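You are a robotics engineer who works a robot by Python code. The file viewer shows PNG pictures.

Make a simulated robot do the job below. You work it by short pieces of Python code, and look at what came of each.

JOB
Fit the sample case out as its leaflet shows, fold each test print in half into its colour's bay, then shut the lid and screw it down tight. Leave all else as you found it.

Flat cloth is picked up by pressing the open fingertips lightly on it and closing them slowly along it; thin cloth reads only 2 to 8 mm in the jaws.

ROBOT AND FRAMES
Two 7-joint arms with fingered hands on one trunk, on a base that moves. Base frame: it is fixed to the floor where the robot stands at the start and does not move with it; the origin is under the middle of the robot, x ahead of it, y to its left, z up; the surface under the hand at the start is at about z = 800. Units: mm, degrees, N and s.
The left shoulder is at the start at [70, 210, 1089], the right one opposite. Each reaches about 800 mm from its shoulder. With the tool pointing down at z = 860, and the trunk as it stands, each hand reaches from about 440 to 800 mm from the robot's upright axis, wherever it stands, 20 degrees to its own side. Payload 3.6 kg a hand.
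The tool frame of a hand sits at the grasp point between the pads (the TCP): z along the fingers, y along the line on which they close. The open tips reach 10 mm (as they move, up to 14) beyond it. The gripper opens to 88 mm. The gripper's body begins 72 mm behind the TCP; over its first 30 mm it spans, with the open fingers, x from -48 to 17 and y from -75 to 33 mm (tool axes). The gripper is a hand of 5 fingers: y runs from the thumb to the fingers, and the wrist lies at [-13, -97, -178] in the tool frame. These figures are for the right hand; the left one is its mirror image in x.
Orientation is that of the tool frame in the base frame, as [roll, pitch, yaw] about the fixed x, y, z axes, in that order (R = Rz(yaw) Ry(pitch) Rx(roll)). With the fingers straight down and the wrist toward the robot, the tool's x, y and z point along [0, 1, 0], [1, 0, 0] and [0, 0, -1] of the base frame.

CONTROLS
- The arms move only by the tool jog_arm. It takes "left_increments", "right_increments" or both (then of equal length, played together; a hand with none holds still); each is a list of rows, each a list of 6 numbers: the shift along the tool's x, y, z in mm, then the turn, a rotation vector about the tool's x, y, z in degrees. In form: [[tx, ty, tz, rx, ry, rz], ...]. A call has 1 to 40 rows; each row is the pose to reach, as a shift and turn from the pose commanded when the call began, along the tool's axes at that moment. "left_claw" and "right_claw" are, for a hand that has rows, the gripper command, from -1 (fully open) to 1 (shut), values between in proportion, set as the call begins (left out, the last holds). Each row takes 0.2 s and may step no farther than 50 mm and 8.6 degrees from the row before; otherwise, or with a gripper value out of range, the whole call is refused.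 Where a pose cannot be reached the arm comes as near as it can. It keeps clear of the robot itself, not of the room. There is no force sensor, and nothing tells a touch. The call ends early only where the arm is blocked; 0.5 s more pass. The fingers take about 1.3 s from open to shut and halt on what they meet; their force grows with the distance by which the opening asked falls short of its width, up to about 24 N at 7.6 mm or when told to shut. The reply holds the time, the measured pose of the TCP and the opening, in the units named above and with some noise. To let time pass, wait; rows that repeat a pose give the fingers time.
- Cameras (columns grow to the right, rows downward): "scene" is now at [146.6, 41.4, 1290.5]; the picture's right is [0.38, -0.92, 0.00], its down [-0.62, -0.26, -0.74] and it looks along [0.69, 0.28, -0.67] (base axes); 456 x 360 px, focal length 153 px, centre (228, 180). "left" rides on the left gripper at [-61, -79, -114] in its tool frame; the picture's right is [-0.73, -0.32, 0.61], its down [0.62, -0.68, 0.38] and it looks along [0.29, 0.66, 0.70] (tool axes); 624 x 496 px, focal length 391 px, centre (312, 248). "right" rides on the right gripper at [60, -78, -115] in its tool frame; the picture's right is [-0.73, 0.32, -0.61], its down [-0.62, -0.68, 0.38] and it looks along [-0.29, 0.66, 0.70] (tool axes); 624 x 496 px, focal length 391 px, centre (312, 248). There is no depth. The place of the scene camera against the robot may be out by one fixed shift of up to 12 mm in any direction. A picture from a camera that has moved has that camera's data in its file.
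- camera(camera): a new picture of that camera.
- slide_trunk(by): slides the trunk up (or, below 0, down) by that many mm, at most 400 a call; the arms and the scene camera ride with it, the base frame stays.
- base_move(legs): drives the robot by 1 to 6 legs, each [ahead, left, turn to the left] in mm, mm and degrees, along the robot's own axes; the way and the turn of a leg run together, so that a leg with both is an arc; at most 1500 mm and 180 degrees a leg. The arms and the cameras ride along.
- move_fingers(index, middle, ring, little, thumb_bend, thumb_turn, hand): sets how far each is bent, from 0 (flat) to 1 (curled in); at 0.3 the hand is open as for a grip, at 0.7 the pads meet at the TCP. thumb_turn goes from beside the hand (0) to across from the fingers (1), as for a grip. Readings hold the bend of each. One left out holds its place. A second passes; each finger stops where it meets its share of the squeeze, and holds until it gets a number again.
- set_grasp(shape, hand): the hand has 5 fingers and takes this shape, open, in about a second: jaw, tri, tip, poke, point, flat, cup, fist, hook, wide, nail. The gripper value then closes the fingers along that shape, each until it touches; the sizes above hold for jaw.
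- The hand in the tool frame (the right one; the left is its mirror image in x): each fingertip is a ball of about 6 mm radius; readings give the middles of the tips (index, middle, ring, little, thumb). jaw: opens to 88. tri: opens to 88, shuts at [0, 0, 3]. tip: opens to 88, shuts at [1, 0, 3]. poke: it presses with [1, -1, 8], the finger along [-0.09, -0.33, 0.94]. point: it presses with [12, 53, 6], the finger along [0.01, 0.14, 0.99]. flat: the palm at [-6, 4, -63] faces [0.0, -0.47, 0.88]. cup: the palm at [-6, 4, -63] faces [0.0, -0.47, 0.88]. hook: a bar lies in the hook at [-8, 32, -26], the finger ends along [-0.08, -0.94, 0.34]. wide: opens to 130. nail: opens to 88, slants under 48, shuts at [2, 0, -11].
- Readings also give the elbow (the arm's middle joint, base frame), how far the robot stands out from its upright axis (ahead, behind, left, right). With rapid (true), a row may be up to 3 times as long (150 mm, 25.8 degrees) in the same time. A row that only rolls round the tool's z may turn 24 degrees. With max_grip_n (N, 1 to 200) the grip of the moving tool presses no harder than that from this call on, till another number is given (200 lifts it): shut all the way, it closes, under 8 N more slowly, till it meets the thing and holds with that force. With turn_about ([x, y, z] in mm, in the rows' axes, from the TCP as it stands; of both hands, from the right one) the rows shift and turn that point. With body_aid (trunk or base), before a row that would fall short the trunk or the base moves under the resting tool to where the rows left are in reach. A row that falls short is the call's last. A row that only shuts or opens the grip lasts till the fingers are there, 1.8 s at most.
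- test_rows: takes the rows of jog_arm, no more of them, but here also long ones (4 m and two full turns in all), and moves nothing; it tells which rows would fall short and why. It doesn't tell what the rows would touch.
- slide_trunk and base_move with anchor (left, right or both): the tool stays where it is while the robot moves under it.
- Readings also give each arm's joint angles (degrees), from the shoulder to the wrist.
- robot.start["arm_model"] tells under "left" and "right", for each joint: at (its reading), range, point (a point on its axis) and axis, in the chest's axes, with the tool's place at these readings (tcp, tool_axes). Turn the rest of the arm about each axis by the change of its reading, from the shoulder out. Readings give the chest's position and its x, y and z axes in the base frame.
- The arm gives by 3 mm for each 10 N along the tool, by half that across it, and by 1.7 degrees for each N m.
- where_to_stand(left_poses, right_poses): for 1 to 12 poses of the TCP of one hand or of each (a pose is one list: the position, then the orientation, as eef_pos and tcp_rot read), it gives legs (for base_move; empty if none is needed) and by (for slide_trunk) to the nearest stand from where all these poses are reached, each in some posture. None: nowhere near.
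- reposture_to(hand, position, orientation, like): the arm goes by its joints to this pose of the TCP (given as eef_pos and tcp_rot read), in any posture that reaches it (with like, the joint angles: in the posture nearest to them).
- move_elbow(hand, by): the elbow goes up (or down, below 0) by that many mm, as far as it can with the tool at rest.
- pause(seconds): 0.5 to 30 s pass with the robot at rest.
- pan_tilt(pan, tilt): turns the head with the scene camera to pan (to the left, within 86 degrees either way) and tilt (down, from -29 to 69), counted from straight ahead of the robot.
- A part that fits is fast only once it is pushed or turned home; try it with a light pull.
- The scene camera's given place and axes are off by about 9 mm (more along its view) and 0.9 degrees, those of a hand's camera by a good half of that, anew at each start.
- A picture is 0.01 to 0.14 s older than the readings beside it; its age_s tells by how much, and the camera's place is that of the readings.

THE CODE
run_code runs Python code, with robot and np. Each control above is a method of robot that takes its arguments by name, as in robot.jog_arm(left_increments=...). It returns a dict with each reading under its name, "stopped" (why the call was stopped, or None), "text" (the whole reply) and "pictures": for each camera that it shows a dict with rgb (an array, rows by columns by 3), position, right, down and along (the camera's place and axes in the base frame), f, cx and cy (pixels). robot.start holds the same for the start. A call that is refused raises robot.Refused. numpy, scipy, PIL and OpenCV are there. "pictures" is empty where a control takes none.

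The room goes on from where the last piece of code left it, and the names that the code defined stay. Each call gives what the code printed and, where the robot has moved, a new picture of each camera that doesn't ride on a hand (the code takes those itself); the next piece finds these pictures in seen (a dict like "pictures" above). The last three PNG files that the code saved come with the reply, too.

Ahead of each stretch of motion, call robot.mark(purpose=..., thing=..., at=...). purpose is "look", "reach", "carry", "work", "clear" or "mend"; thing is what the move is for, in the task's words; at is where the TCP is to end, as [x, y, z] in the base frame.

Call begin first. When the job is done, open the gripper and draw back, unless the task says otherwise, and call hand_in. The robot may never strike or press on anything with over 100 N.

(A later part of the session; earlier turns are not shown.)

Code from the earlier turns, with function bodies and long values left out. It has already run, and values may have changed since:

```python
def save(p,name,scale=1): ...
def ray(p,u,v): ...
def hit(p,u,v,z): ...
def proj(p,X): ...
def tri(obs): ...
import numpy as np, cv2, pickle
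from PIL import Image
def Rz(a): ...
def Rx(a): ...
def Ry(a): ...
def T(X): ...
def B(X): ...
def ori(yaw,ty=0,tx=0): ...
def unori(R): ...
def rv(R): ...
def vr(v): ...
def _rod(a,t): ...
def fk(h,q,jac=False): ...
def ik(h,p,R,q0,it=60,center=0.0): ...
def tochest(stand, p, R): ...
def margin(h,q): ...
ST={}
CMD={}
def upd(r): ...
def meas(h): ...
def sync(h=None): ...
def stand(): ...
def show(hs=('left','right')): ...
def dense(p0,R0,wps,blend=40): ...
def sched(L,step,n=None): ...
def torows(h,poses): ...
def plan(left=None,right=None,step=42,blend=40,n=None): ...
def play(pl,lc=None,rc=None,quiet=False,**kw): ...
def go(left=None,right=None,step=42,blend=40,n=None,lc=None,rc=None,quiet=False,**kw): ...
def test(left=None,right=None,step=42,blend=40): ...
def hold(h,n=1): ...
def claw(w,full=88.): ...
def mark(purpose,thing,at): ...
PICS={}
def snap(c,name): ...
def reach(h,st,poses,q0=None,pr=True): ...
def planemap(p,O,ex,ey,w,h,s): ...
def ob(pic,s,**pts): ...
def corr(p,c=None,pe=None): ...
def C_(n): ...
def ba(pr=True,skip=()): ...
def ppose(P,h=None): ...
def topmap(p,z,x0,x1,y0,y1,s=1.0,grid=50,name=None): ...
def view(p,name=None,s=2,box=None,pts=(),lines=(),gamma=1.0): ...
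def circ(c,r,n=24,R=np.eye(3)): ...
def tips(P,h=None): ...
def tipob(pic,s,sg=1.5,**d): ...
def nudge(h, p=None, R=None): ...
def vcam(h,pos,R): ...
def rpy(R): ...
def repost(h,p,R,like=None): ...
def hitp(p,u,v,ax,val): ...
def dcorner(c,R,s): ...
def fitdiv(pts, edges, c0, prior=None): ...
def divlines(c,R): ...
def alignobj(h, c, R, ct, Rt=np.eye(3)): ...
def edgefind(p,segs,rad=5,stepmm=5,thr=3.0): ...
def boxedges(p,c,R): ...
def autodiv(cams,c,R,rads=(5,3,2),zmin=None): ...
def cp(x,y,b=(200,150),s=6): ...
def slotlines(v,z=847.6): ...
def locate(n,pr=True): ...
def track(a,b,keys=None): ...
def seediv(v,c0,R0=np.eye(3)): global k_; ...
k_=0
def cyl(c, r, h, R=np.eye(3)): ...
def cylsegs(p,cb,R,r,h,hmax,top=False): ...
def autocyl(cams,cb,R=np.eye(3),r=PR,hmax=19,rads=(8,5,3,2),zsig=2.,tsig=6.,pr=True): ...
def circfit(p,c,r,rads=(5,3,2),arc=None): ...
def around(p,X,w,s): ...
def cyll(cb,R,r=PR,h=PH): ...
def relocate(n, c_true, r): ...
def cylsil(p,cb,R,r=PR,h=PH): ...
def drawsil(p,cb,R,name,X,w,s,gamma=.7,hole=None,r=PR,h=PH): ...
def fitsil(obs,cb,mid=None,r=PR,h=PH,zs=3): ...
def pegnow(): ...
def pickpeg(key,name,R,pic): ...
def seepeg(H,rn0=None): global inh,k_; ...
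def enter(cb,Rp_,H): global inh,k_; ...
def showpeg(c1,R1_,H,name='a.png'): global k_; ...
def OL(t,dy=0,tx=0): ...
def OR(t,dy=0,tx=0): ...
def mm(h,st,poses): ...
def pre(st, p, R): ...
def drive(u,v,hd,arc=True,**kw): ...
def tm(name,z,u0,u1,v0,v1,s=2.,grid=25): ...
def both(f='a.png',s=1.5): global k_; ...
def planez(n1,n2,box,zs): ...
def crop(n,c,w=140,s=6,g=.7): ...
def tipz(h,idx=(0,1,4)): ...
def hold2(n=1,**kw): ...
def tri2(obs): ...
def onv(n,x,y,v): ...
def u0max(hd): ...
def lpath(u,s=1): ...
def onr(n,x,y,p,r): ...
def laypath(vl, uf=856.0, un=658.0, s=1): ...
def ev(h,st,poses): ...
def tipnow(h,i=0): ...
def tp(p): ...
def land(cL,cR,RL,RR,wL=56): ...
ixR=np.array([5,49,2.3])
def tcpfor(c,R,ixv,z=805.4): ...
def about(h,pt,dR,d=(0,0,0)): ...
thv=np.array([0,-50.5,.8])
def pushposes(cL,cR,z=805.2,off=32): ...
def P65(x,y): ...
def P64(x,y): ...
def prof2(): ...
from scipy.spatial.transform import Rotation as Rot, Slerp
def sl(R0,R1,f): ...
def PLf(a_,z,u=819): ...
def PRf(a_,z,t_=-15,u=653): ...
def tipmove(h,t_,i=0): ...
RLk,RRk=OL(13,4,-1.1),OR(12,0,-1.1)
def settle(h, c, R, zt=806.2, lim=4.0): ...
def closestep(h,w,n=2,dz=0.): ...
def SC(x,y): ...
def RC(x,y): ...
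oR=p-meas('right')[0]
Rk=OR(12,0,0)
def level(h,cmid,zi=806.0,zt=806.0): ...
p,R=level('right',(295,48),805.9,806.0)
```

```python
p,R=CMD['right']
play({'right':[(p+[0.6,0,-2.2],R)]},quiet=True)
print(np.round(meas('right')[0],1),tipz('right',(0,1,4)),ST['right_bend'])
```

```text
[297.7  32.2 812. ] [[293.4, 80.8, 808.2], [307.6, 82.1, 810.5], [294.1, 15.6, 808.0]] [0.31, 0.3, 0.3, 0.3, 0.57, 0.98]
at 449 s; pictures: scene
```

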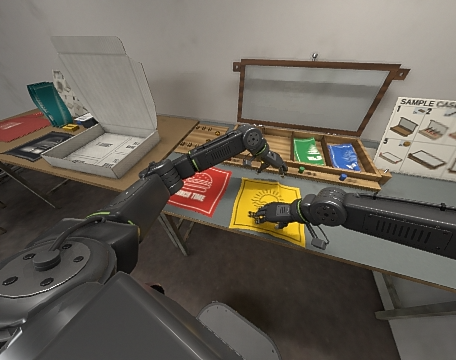

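```python
show(('right',))
p,R=CMD['right']; th=np.array(ST['right_fingertips'][4])
Rn=R@Rot.from_rotvec([np.radians(2.3),0,0]).as_matrix()
play({'right':[(p+R@th-Rn@th+[0,0,1.8],Rn)]},quiet=True)
show(('right',))
print(tipz('right',(0,1,4)),ST['right_bend'])
```

```text
right [297.7  32.2 812. ] [ 90.1 -11.8  -0.1] w 50.9 dcmd [-0.9  3.2 -1.5] [-0.1  0.5 -0.7] q [95, 24, -113, 106, 97, -30, -32] elb [ 144. -304. 1097.]
t 449.5 stand [-130.9   83.   -14.1 1084. ] stopped None
right [299.4  30.7 811.6] [ 90.  -11.9   1.7] w 51.7 dcmd [ 0.6  1.6 -3.1] [ 0.3  0.4 -0.7] q [96, 23, -115, 106, 95, -30, -29] elb [ 147. -298. 1106.]
t 450.2 stand [-129.8   83.1  -14.1 1085.6] stopped None
[[295.5, 79.4, 805.7], [309.6, 80.4, 808.6], [297.7, 13.6, 809.7]] [0.3, 0.3, 0.3, 0.3, 0.58, 0.99]
at 450 s; pictures: scene
```

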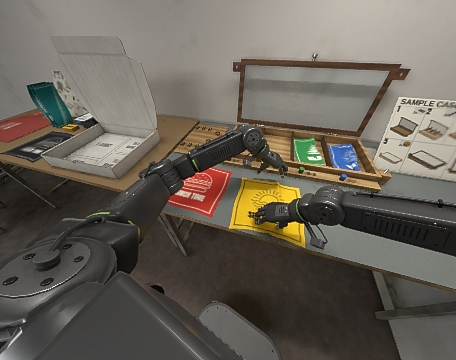

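```python
mark('work','yellow print',[299,31,812])
p,R=CMD['right']; ix=np.array(ST['right_fingertips'][0])
Rn=R@Rot.from_rotvec([np.radians(-0.8),0,0]).as_matrix()
play({'right':[(p+R@ix-Rn@ix,Rn)]},quiet=True)
print(np.round(meas('right')[0],1),tipz('right',(0,1,4)))
snap('right','Ra')
upd(robot.move_fingers(index=0.47,hand='right'))
print(np.round(meas('right')[0],1),tipz('right',(0,1,4)),ST['right_bend'])
snap('right','Rb')
Image.fromarray(np.hstack([tm(n,801.5,240,440,-40,180,s=3.,grid=25) for n in ('Ra','Rb')])).save('b.png')
Image.fromarray(np.hstack([PICS['Ra']['rgb'],PICS['Rb']['rgb']])).resize((1872,744),Image.LANCZOS).save('a.png')
```

```text
[298.5  30.9 811.2] [[294.3, 78.9, 807.1], [308.6, 80.6, 809.1], [296.9, 13.7, 809.0]]
[299.5  32.9 810.6] [[294.8, 79.5, 806.7], [309.6, 82.6, 808.5], [297.9, 15.7, 808.4]] [0.32, 0.3, 0.3, 0.3, 0.57, 0.99]
at 452 s; pictures: scene, b.png, a.png
```

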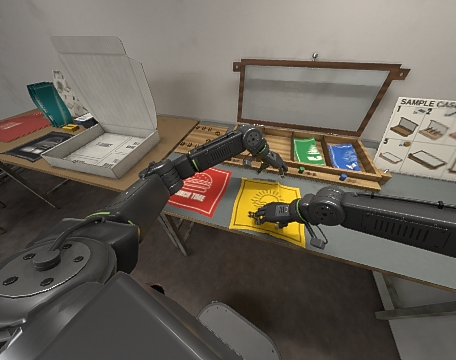

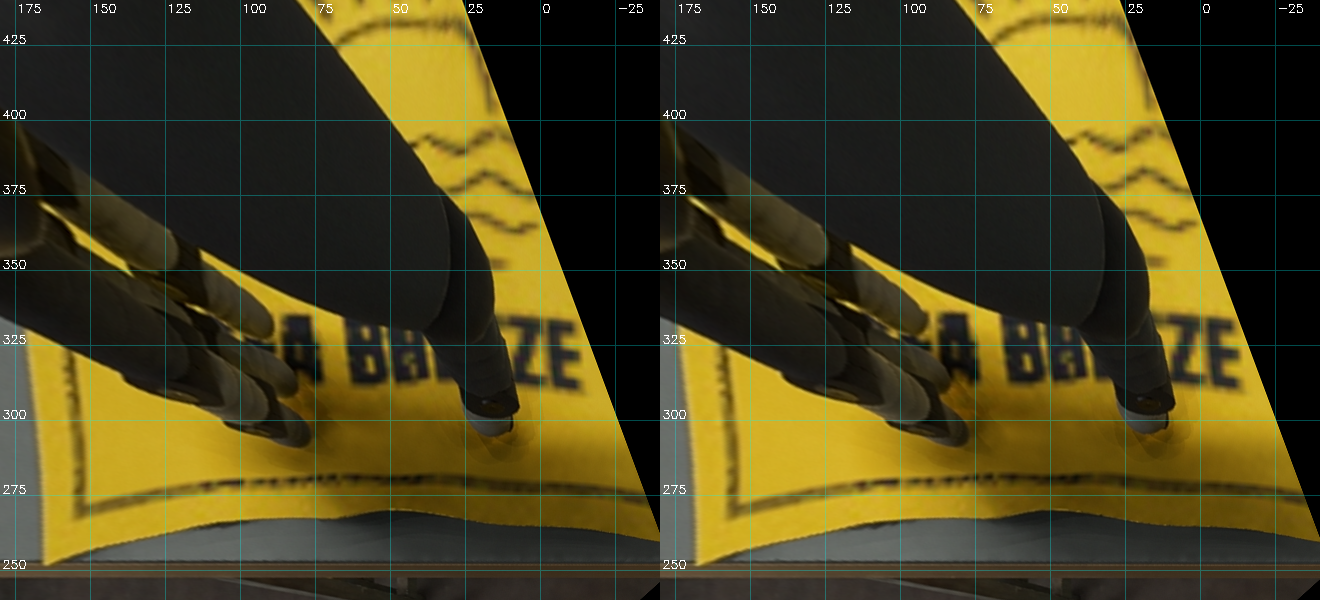

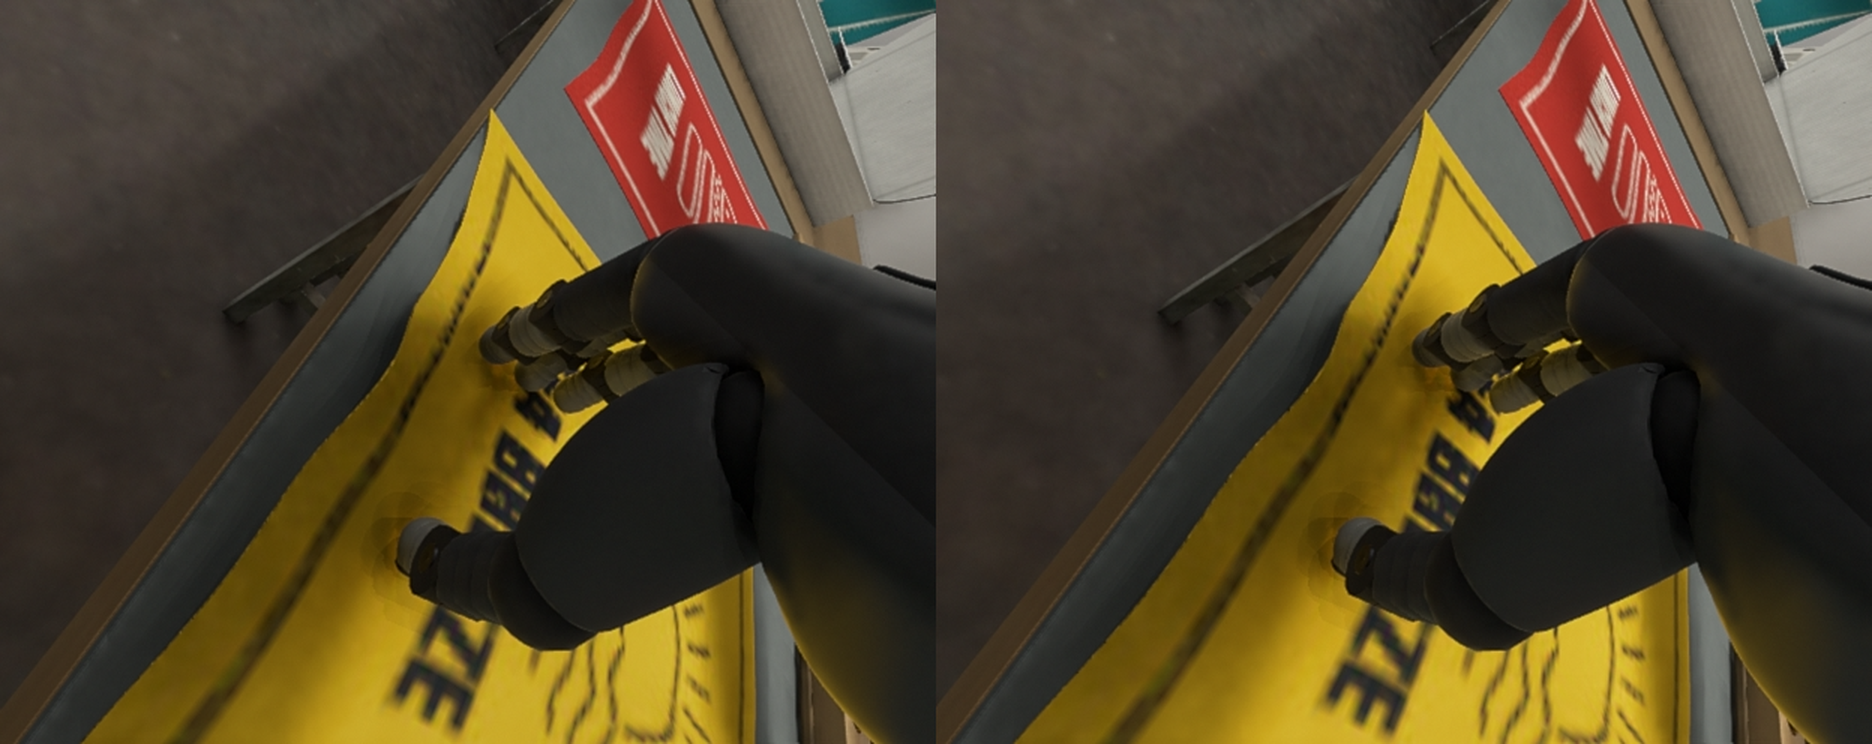

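```python
p,R=CMD['right']
play({'right':[(p+[0,0,1.0],R)]*2},quiet=True)
show(('right',)); print(tipz('right',(0,1,4)),ST['right_bend'])
snap('right','Rb')
Image.fromarray(np.hstack([tm(n,801.5,240,440,-40,180,s=3.,grid=25) for n in ('Ra','Rb')])).save('b.png')
```

```text
right [299.5  32.6 810.9] [ 90.  -11.5   0.8] w 49.9 dcmd [ 0.6  3.5 -4.1] [ 0.4  0.8 -0.7] q [96, 23, -114, 106, 96, -30, -30] elb [ 147. -300. 1102.]
t 452.4 stand [-129.4   83.4  -14.1 1085.6] stopped None
[[294.7, 79.2, 806.8], [309.6, 82.3, 808.6], [297.9, 15.5, 808.8]] [0.31, 0.3, 0.3, 0.3, 0.57, 0.99]
at 452 s; pictures: scene, b.png
```

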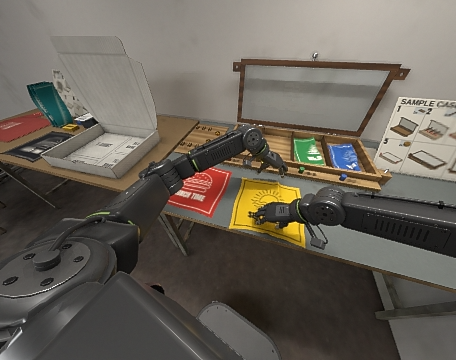

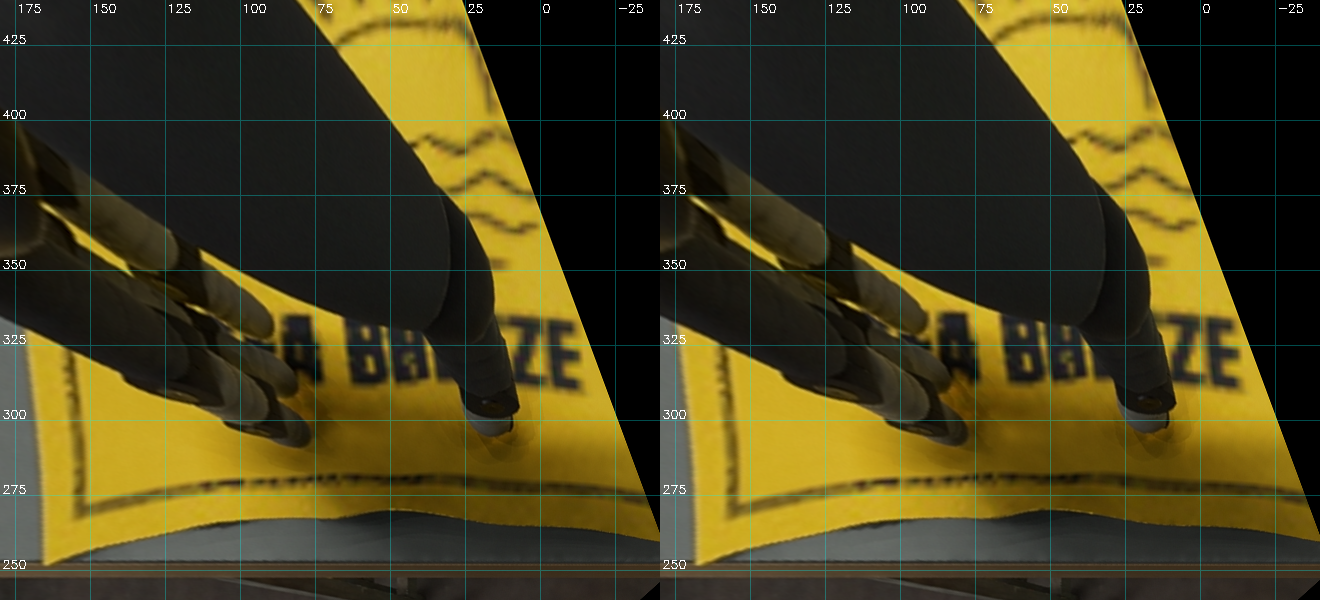

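```python
p,R=CMD['right']
play({'right':[(p+[0,0,0.6],R)]},quiet=True)
upd(robot.move_fingers(index=0.52,hand='right'))
show(('right',)); print(tipz('right',(0,1,4)),ST['right_bend'])
snap('right','Rb')
Image.fromarray(np.hstack([tm(n,801.5,240,440,-40,180,s=3.,grid=25) for n in ('Ra','Rb')])).save('b.png')
```

```text
right [299.5  31.4 812.1] [ 90.  -11.7   0.9] w 46.6 dcmd [ 0.5  2.4 -3.5] [ 0.3  0.6 -0.7] q [96, 23, -114, 106, 96, -30, -30] elb [ 147. -300. 1102.]
t 453.9 stand [-128.8   83.2  -14.1 1085.8] stopped None
[[295.7, 75.6, 806.8], [309.6, 81.2, 809.7], [297.9, 14.3, 810.0]] [0.34, 0.3, 0.3, 0.3, 0.57, 0.99]
at 454 s; pictures: scene, b.png
```

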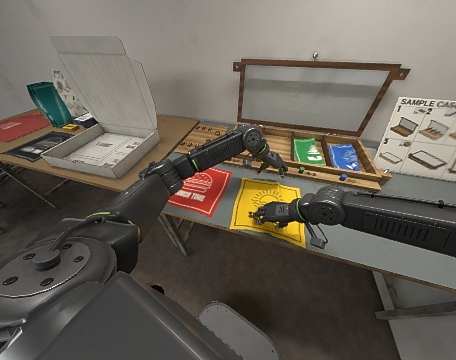

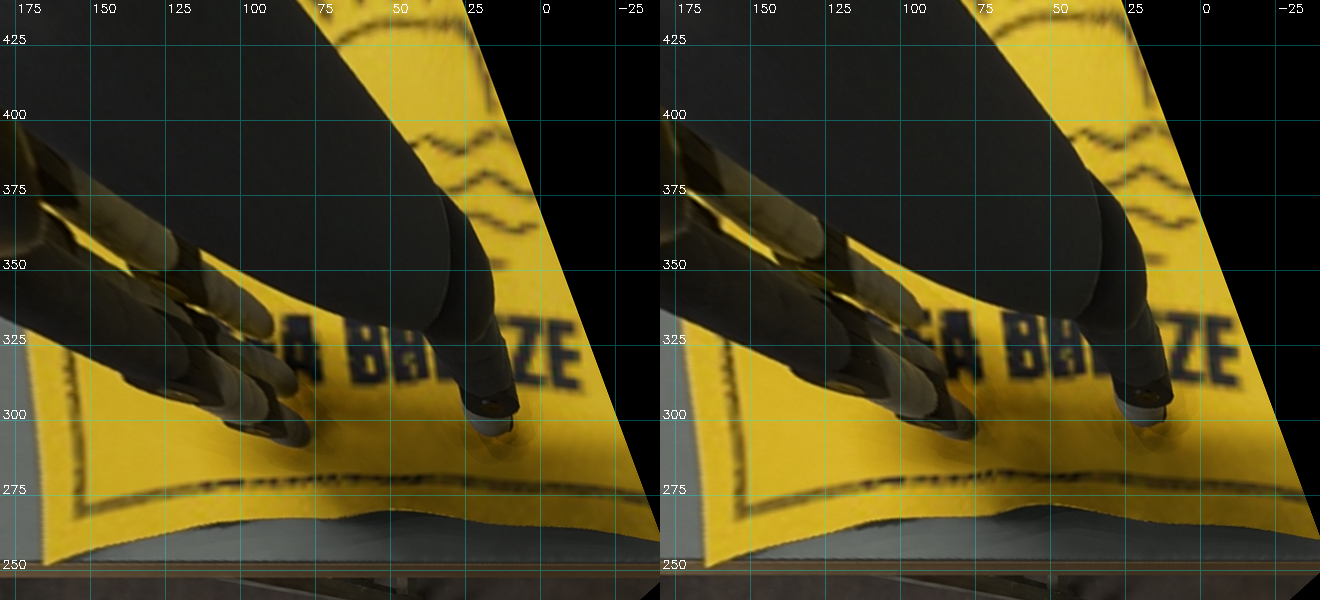

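```python
p,R=CMD['right']
play({'right':[(p+[0,0,1.0],R)]},quiet=True)
upd(robot.move_fingers(index=0.6,hand='right'))
show(('right',)); print(tipz('right',(0,1,4)),ST['right_bend'])
snap('right','Rb')
Image.fromarray(np.hstack([tm(n,801.5,240,440,-40,180,s=3.,grid=25) for n in ('Ra','Rb')])).save('b.png')
view(C_('Rb'),'a.png',2)
```

```text
right [298.9  33.  813.1] [ 89.8 -11.7   0.7] w 29.8 dcmd [-0.1  4.  -3.5] [ 0.5  0.6 -0.9] q [96, 23, -114, 106, 96, -30, -30] elb [ 144. -304. 1102.]
t 455.8 stand [-128.2   82.7  -14.1 1084.1] stopped None
[[295.4, 58.9, 807.0], [309.1, 82.7, 810.9], [297.2, 15.9, 810.9]] [0.49, 0.3, 0.3, 0.3, 0.57, 0.99]
at 456 s; pictures: scene, b.png, a.png
```

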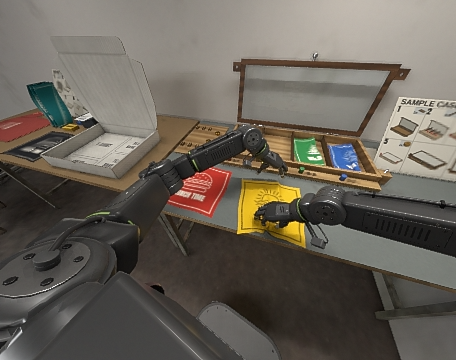

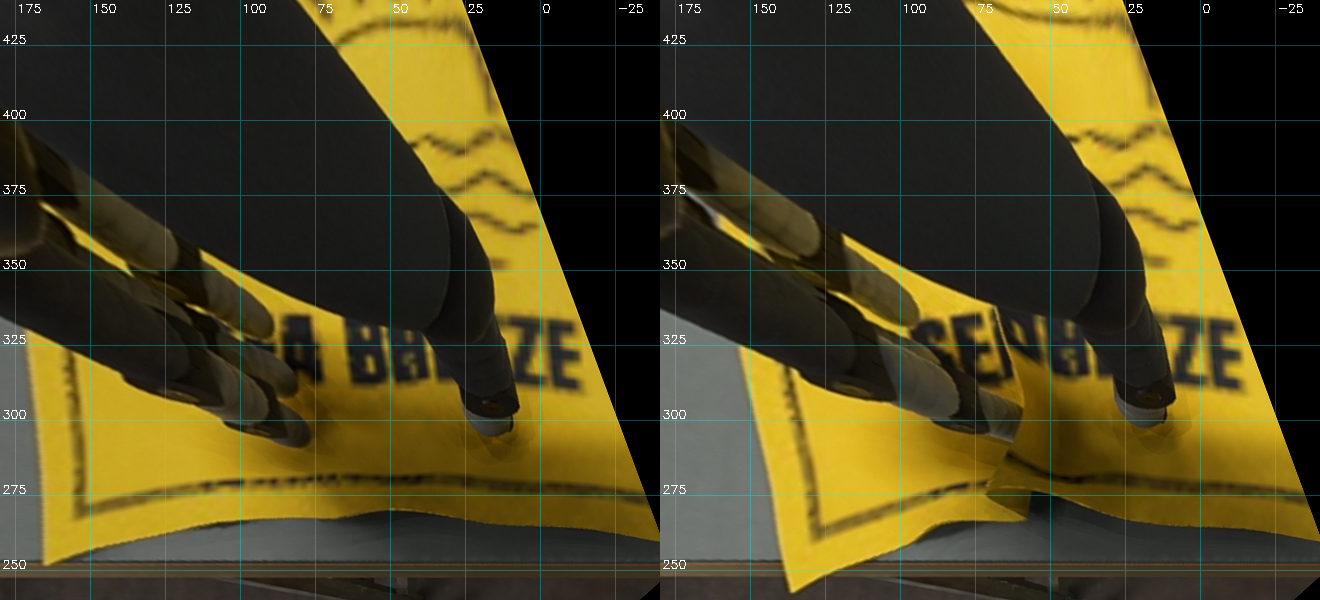

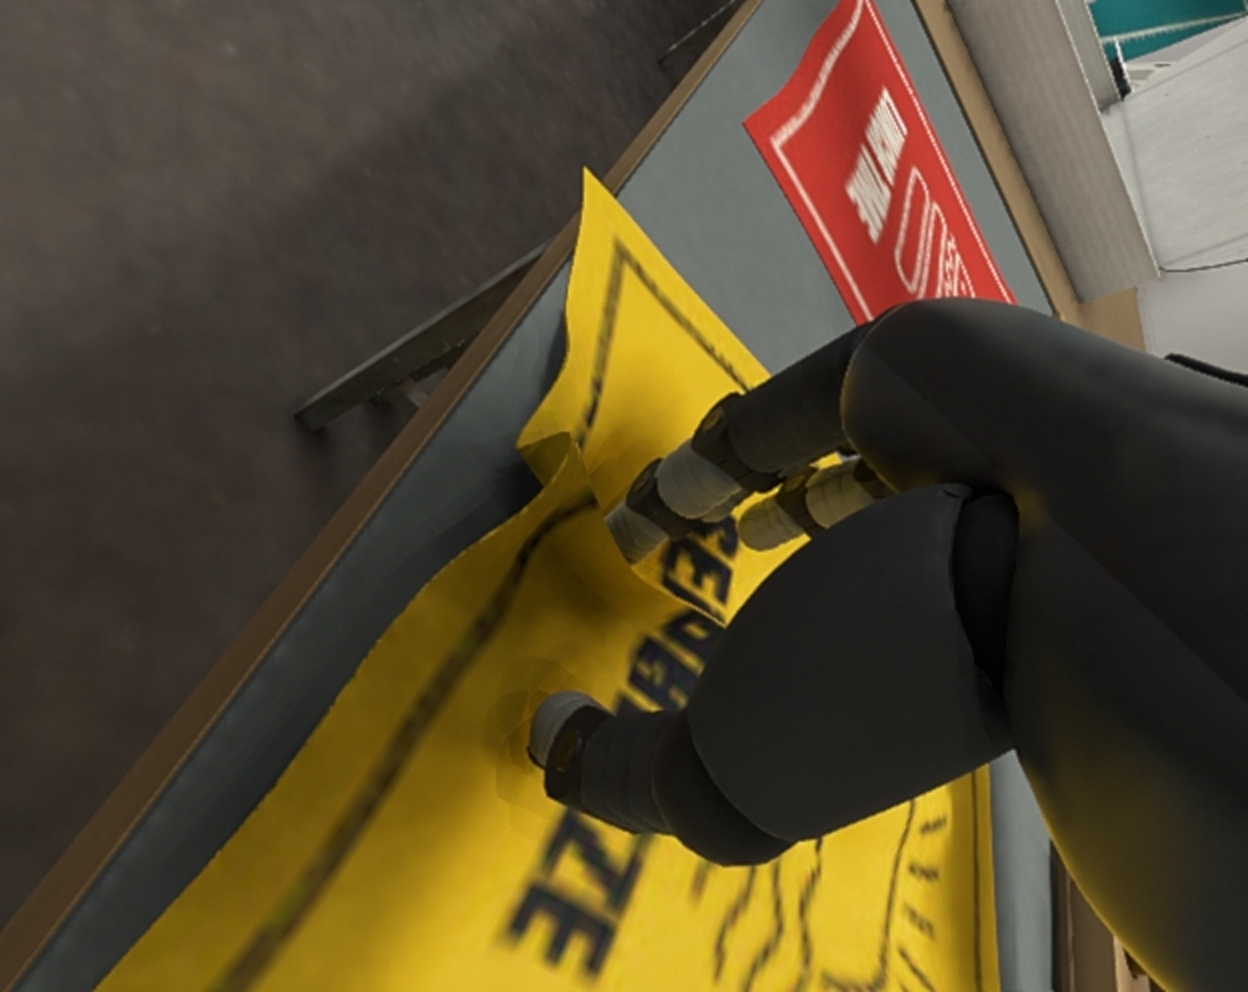

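```python
p,R=CMD['right']
play({'right':[(p+[0,-4,0.2],R),(p+[0,-8,0.4],R)]},quiet=True)
upd(robot.move_fingers(index=0.67,hand='right'))
show(('right',)); print(tipz('right',(0,1,4)),ST['right_bend'])
snap('right','Rb')
Image.fromarray(np.hstack([tm(n,801.5,240,440,-40,180,s=3.,grid=25) for n in ('Ra','Rb')])).save('b.png')
view(C_('Rb'),'a.png',2)
```

```text
right [299.7  23.3 812.4] [ 89.9 -11.7   1.2] w 13.0 dcmd [ 0.7  2.3 -4.6] [ 0.1  0.6 -0.9] q [96, 24, -114, 107, 97, -31, -32] elb [ 141. -307. 1103.]
t 458.7 stand [-127.2   82.5  -14.1 1084.1] stopped None
[[295.2, 33.5, 808.2], [309.9, 73.0, 809.8], [298.0, 6.2, 810.4]] [0.66, 0.3, 0.3, 0.3, 0.58, 1.0]
at 459 s; pictures: scene, b.png, a.png
```

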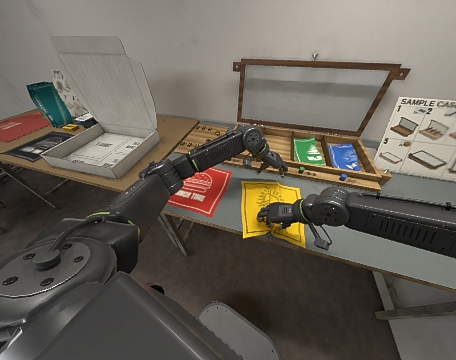

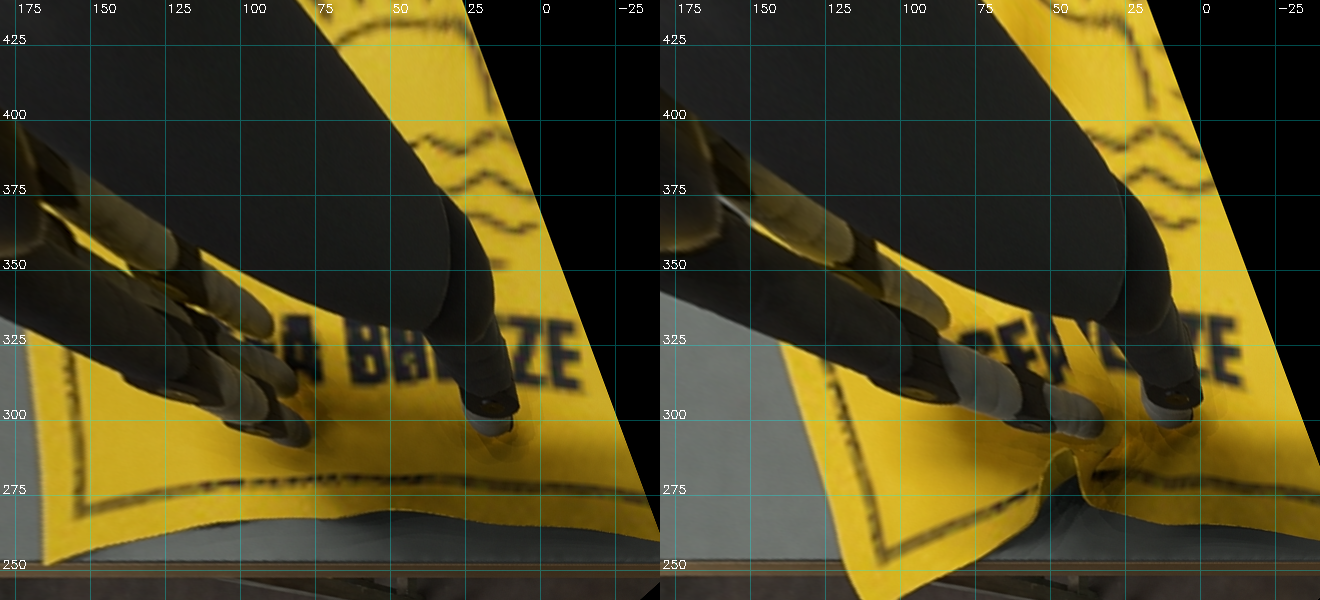

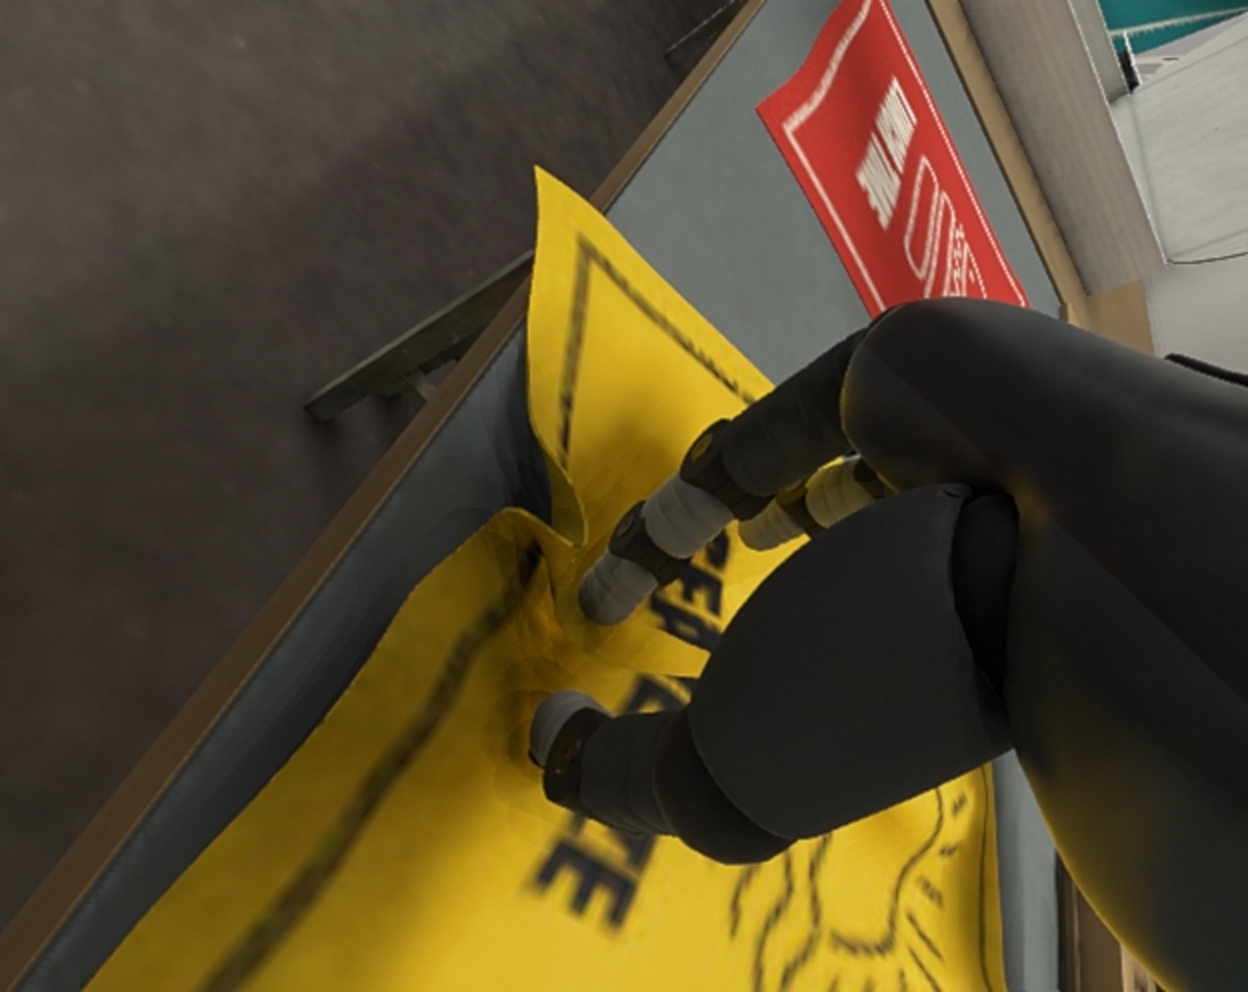

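```python
p,R=CMD['right']
play({'right':[(p+[0,1,6],R),(p+[0,6,18],R),(p+[0,12,30],R)]},quiet=True)
play({'right':[(p+[0,14,34],R)]*2},rc=claw(50))
both()
Image.fromarray(np.hstack([tm('Lc%d'%k_,801.5,230,540,-110,200,s=2.5,grid=25),tm('Rc%d'%k_,801.5,230,540,-110,200,s=2.5,grid=25)])).save('b.png')
view(C_('Sc%d'%k_),'c.png',7,box=(205,150,325,255))
```

```text
right [300.5  37.  844. ] [ 89.9 -11.7   1.2] w 49.9 dcmd [ 1.6  1.9 -7. ] [ 0.1  0.6 -0.9] q [99, 23, -112, 108, 99, -33, -30] elb [ 147. -301. 1120.]
t 460.5 stand [-128.1   82.2  -14.1 1086.9] stopped None
pics 86
at 461 s; pictures: scene, a.png, b.png, c.png
```

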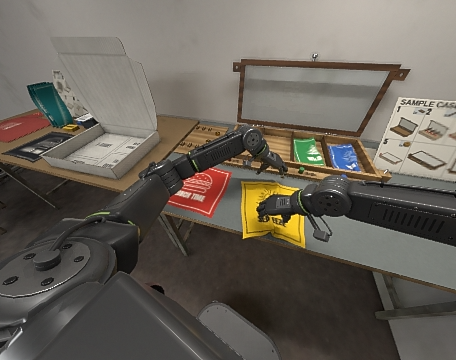

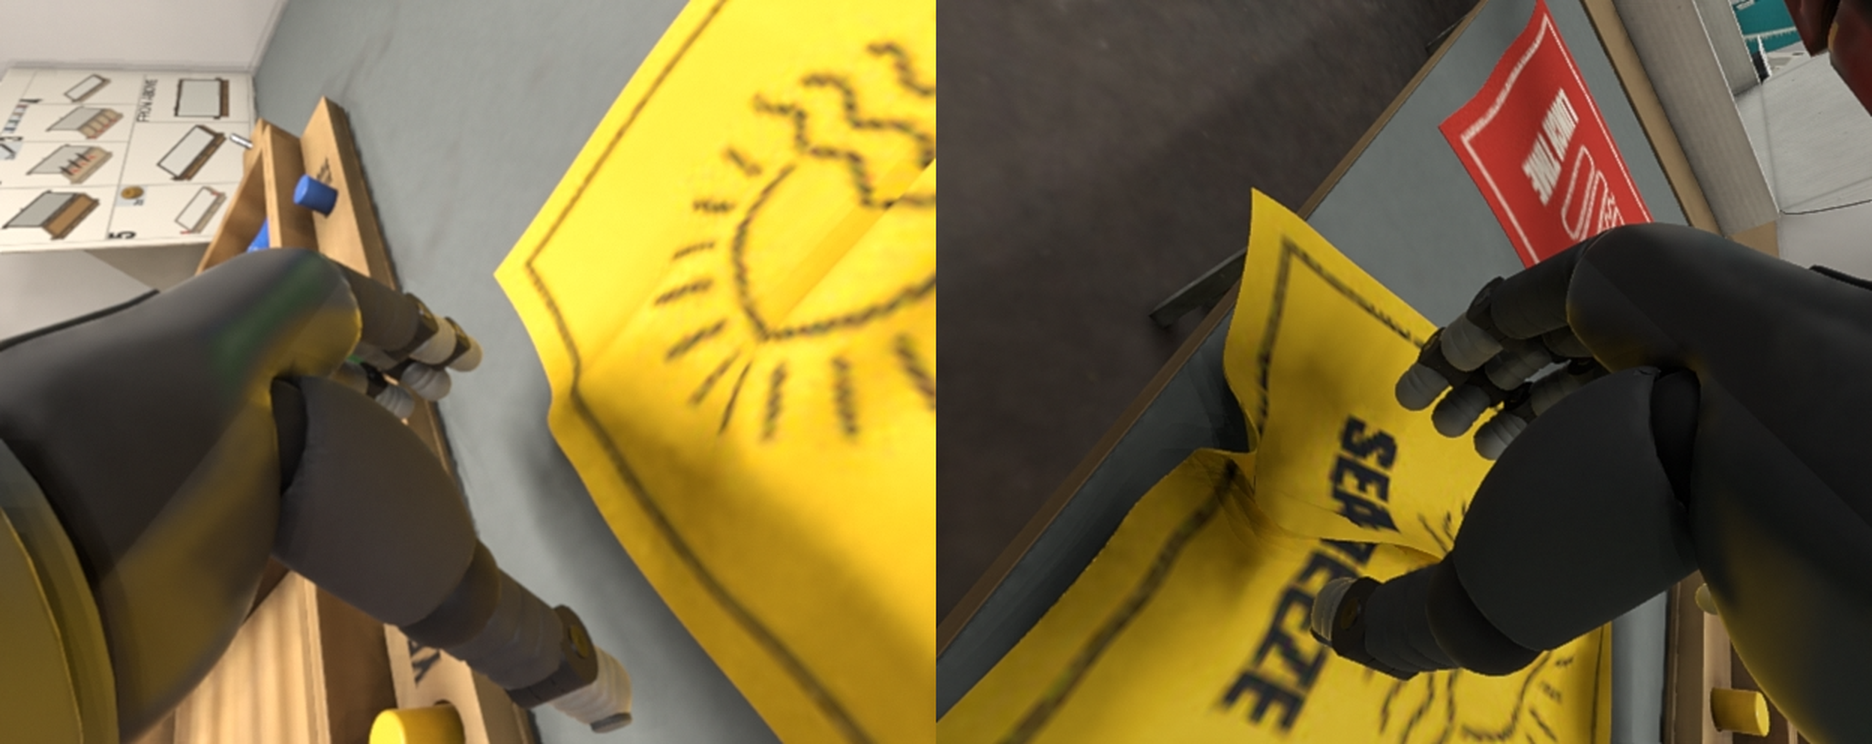

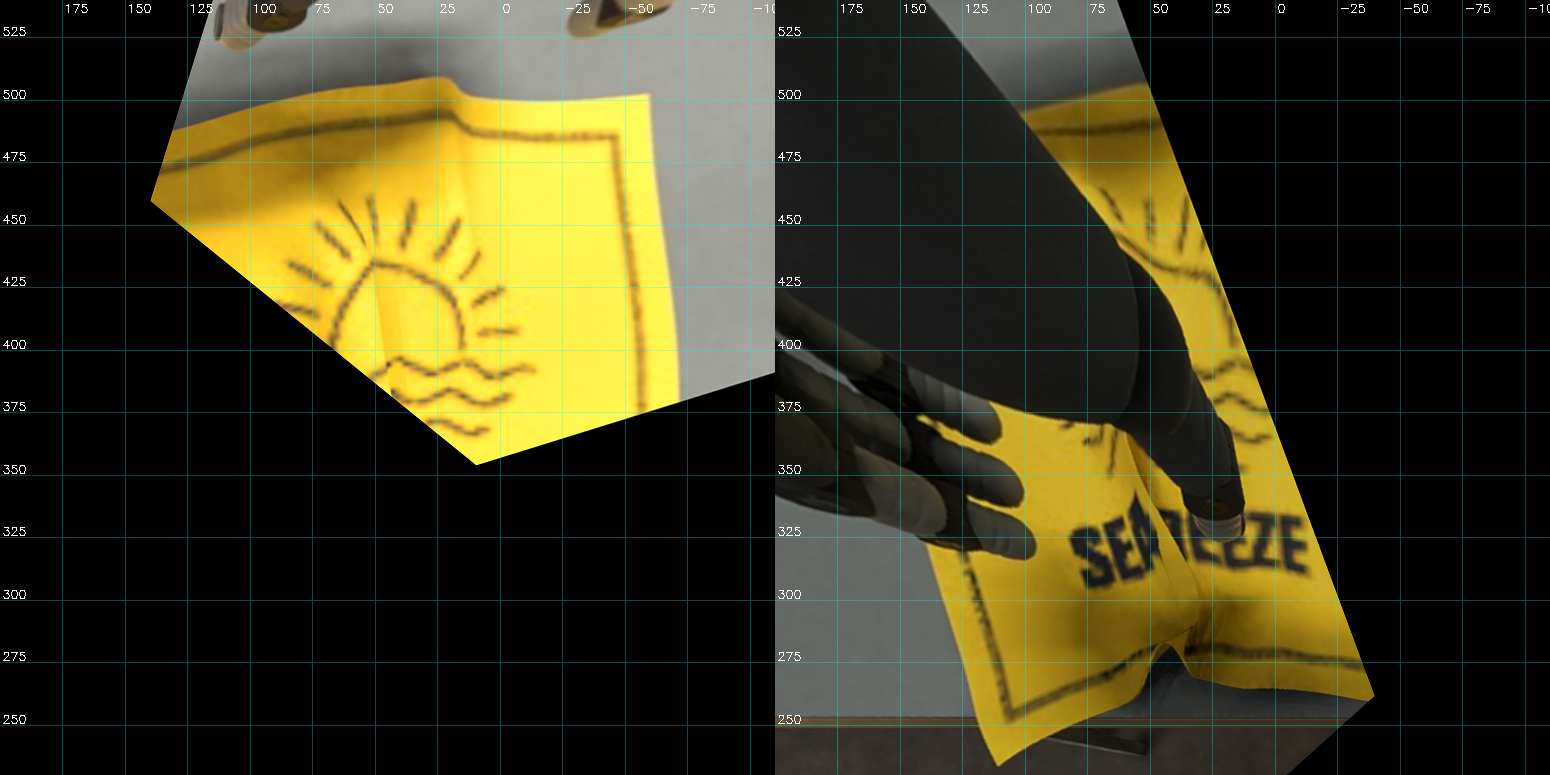

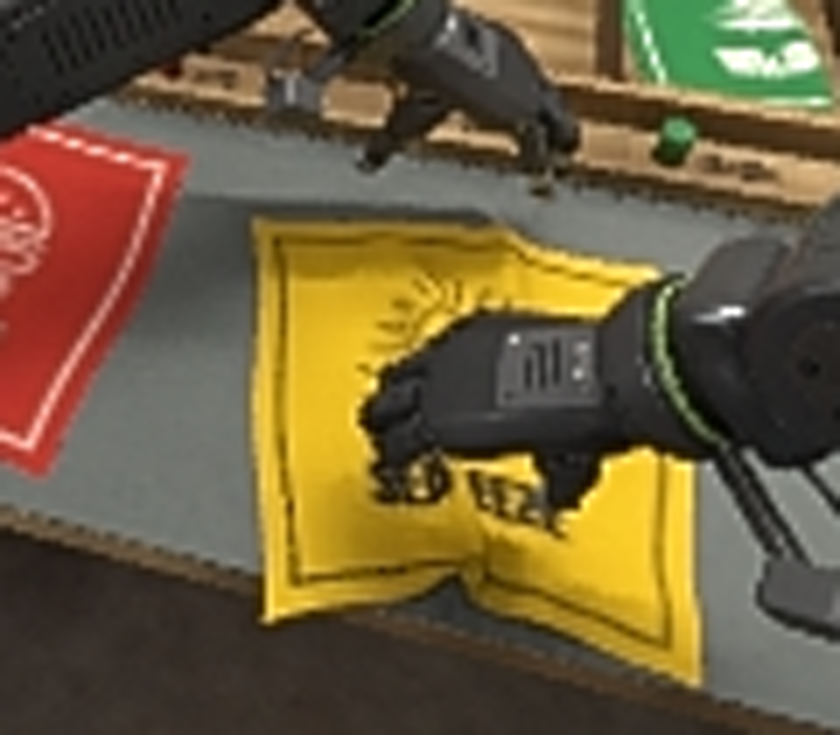

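```python
mark('mend','yellow print',[290,135,812])
Rd=OR(13,0,8); ixo=np.array(ST['right_fingertips'][0])
oR=CMD['right'][0]-meas('right')[0]
go(right=[(np.array([272,100,826.])-Rd@ixo+oR,Rd),(np.array([270,104,814.])-Rd@ixo+oR,Rd)],step=30,blend=10,rc=claw(38),quiet=True)
print(tipz('right',(0,1,2,4)))
p,R=tipmove('right',[270,104,805.6])
play({'right':[(p+[0,0,3],R),(p,R)]},quiet=True)
print(tipz('right',(0,1,2,4)))
play({'right':[(p+[0.42*d,d,0],R) for d in (4,12,22,32,42,50)]},quiet=True)
print(tipz('right',(0,1,2,4)))
both()
Image.fromarray(np.hstack([tm('Lc%d'%k_,801.5,230,540,-110,200,s=2.5,grid=25),tm('Rc%d'%k_,801.5,230,540,-110,200,s=2.5,grid=25)])).save('b.png')
view(C_('Sc%d'%k_),'c.png',7,box=(205,150,325,255))
```

```text
[[270.1, 99.1, 817.6], [284.3, 100.2, 820.5], [296.9, 100.4, 826.8], [272.6, 51.7, 826.5]]
[[270.1, 105.8, 806.5], [282.8, 106.3, 809.0], [295.5, 106.5, 815.3], [271.7, 55.3, 815.2]]
[[289.0, 153.5, 807.6], [301.8, 154.6, 810.3], [314.4, 154.8, 816.6], [290.8, 103.5, 816.5]]
pics 87
at 464 s; pictures: scene, a.png, b.png, c.png
```

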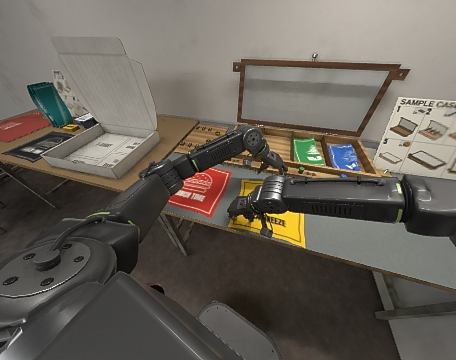

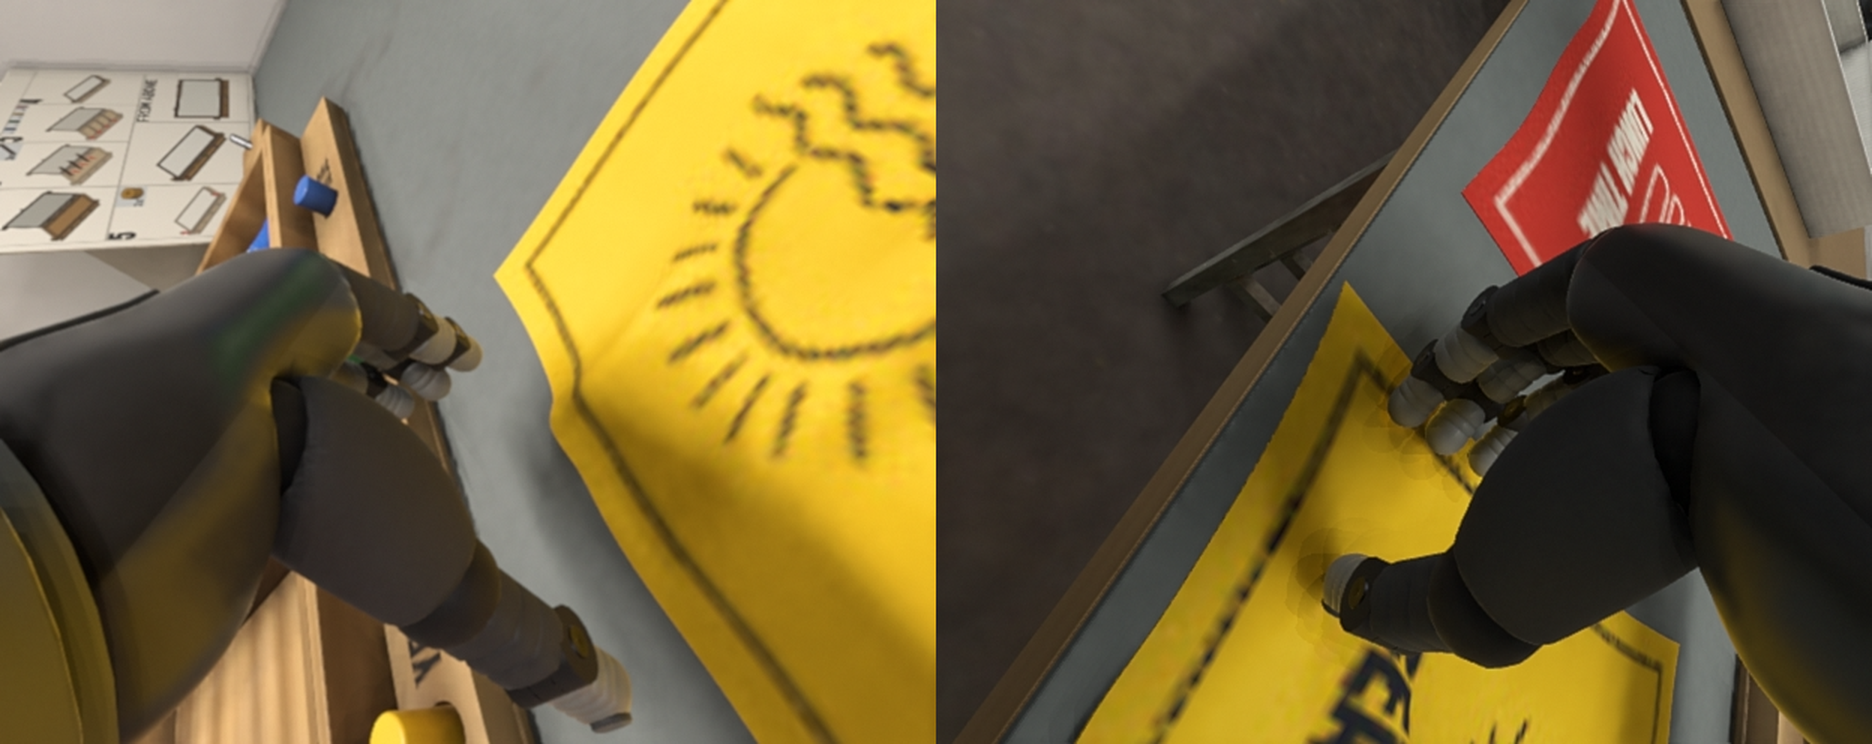

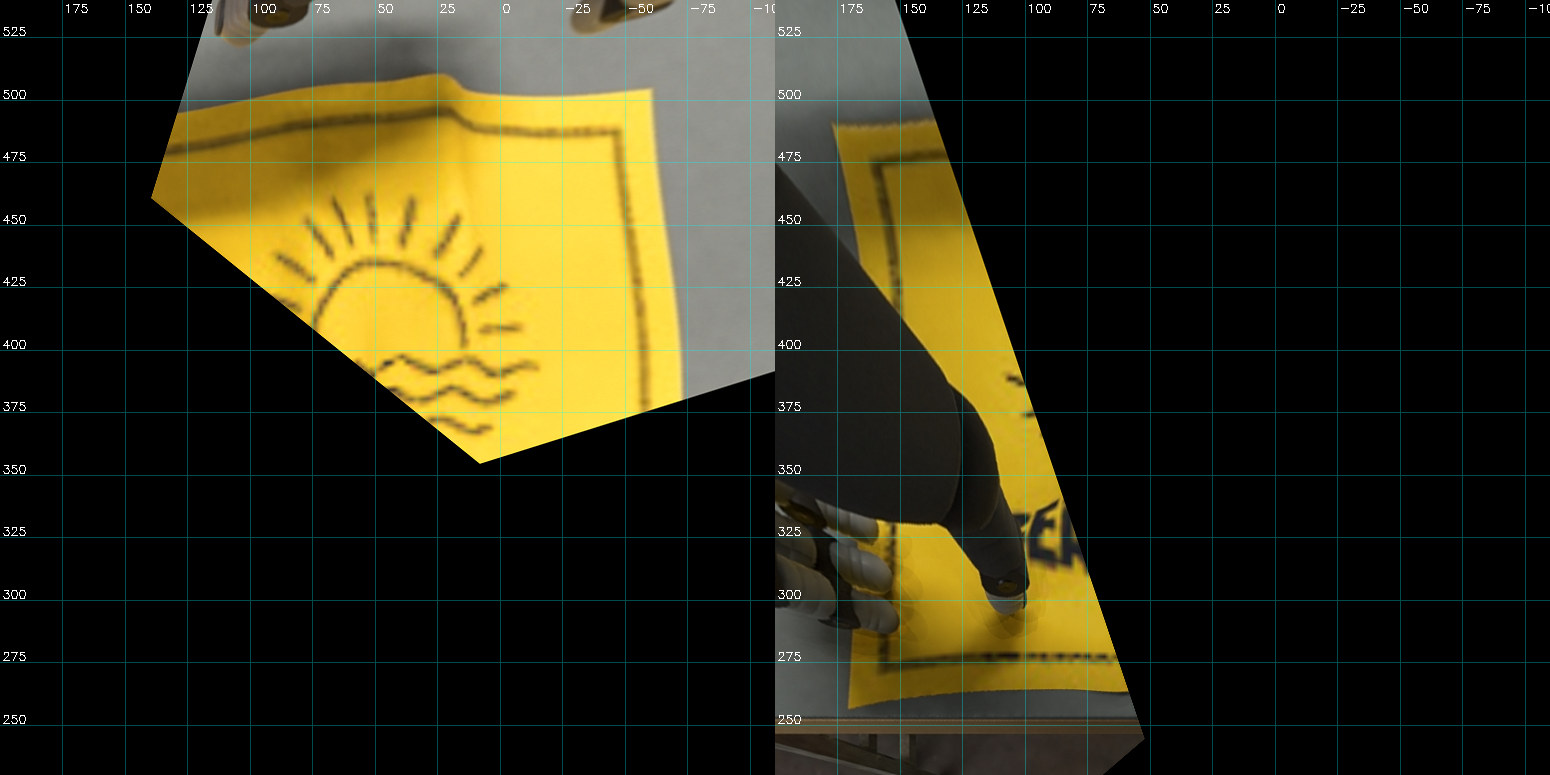

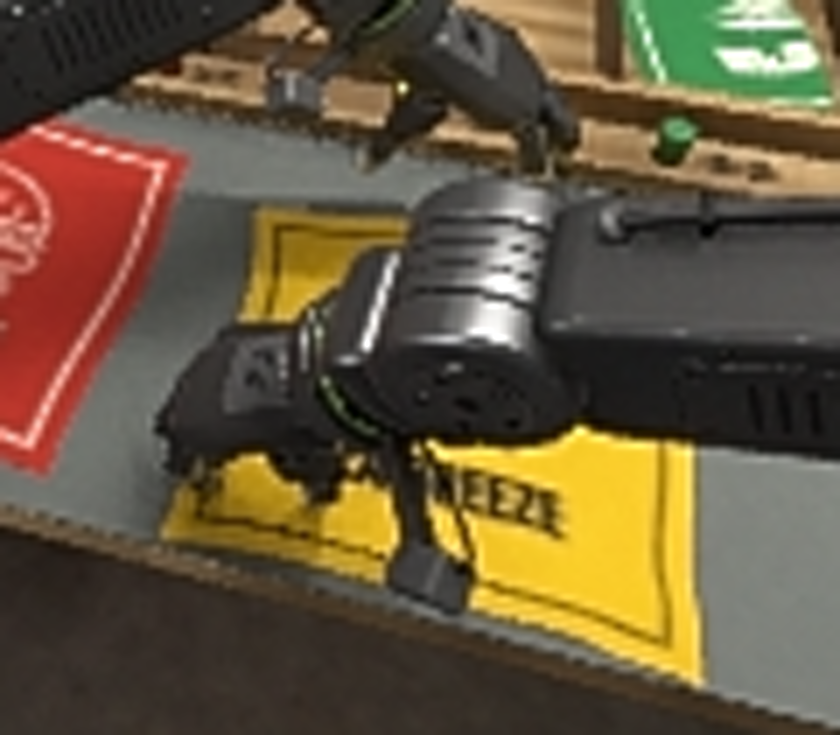

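```python
mark('reach','yellow print',[299,44,812])
Rd=OR(12,0,5); ixo=np.array(ST['right_fingertips'][0])
p,R=CMD['right']
go(right=[(p+[0,-4,14],R),(np.array([294,69,818.])-Rd@ixo+oR,Rd)],step=34,blend=10,quiet=True)
print(tipz('right',(0,1,2,4)))
snap('right','Ra')
Image.fromarray(tm('Ra',801.5,240,440,-40,180,s=4.,grid=25)).save('b.png')
view(C_('Ra'),'a.png',2)
```

```text
[[292.6, 72.3, 820.7], [305.9, 72.8, 823.7], [318.6, 72.8, 829.9], [295.3, 21.4, 827.6]]
at 465 s; pictures: scene, b.png, a.png
```

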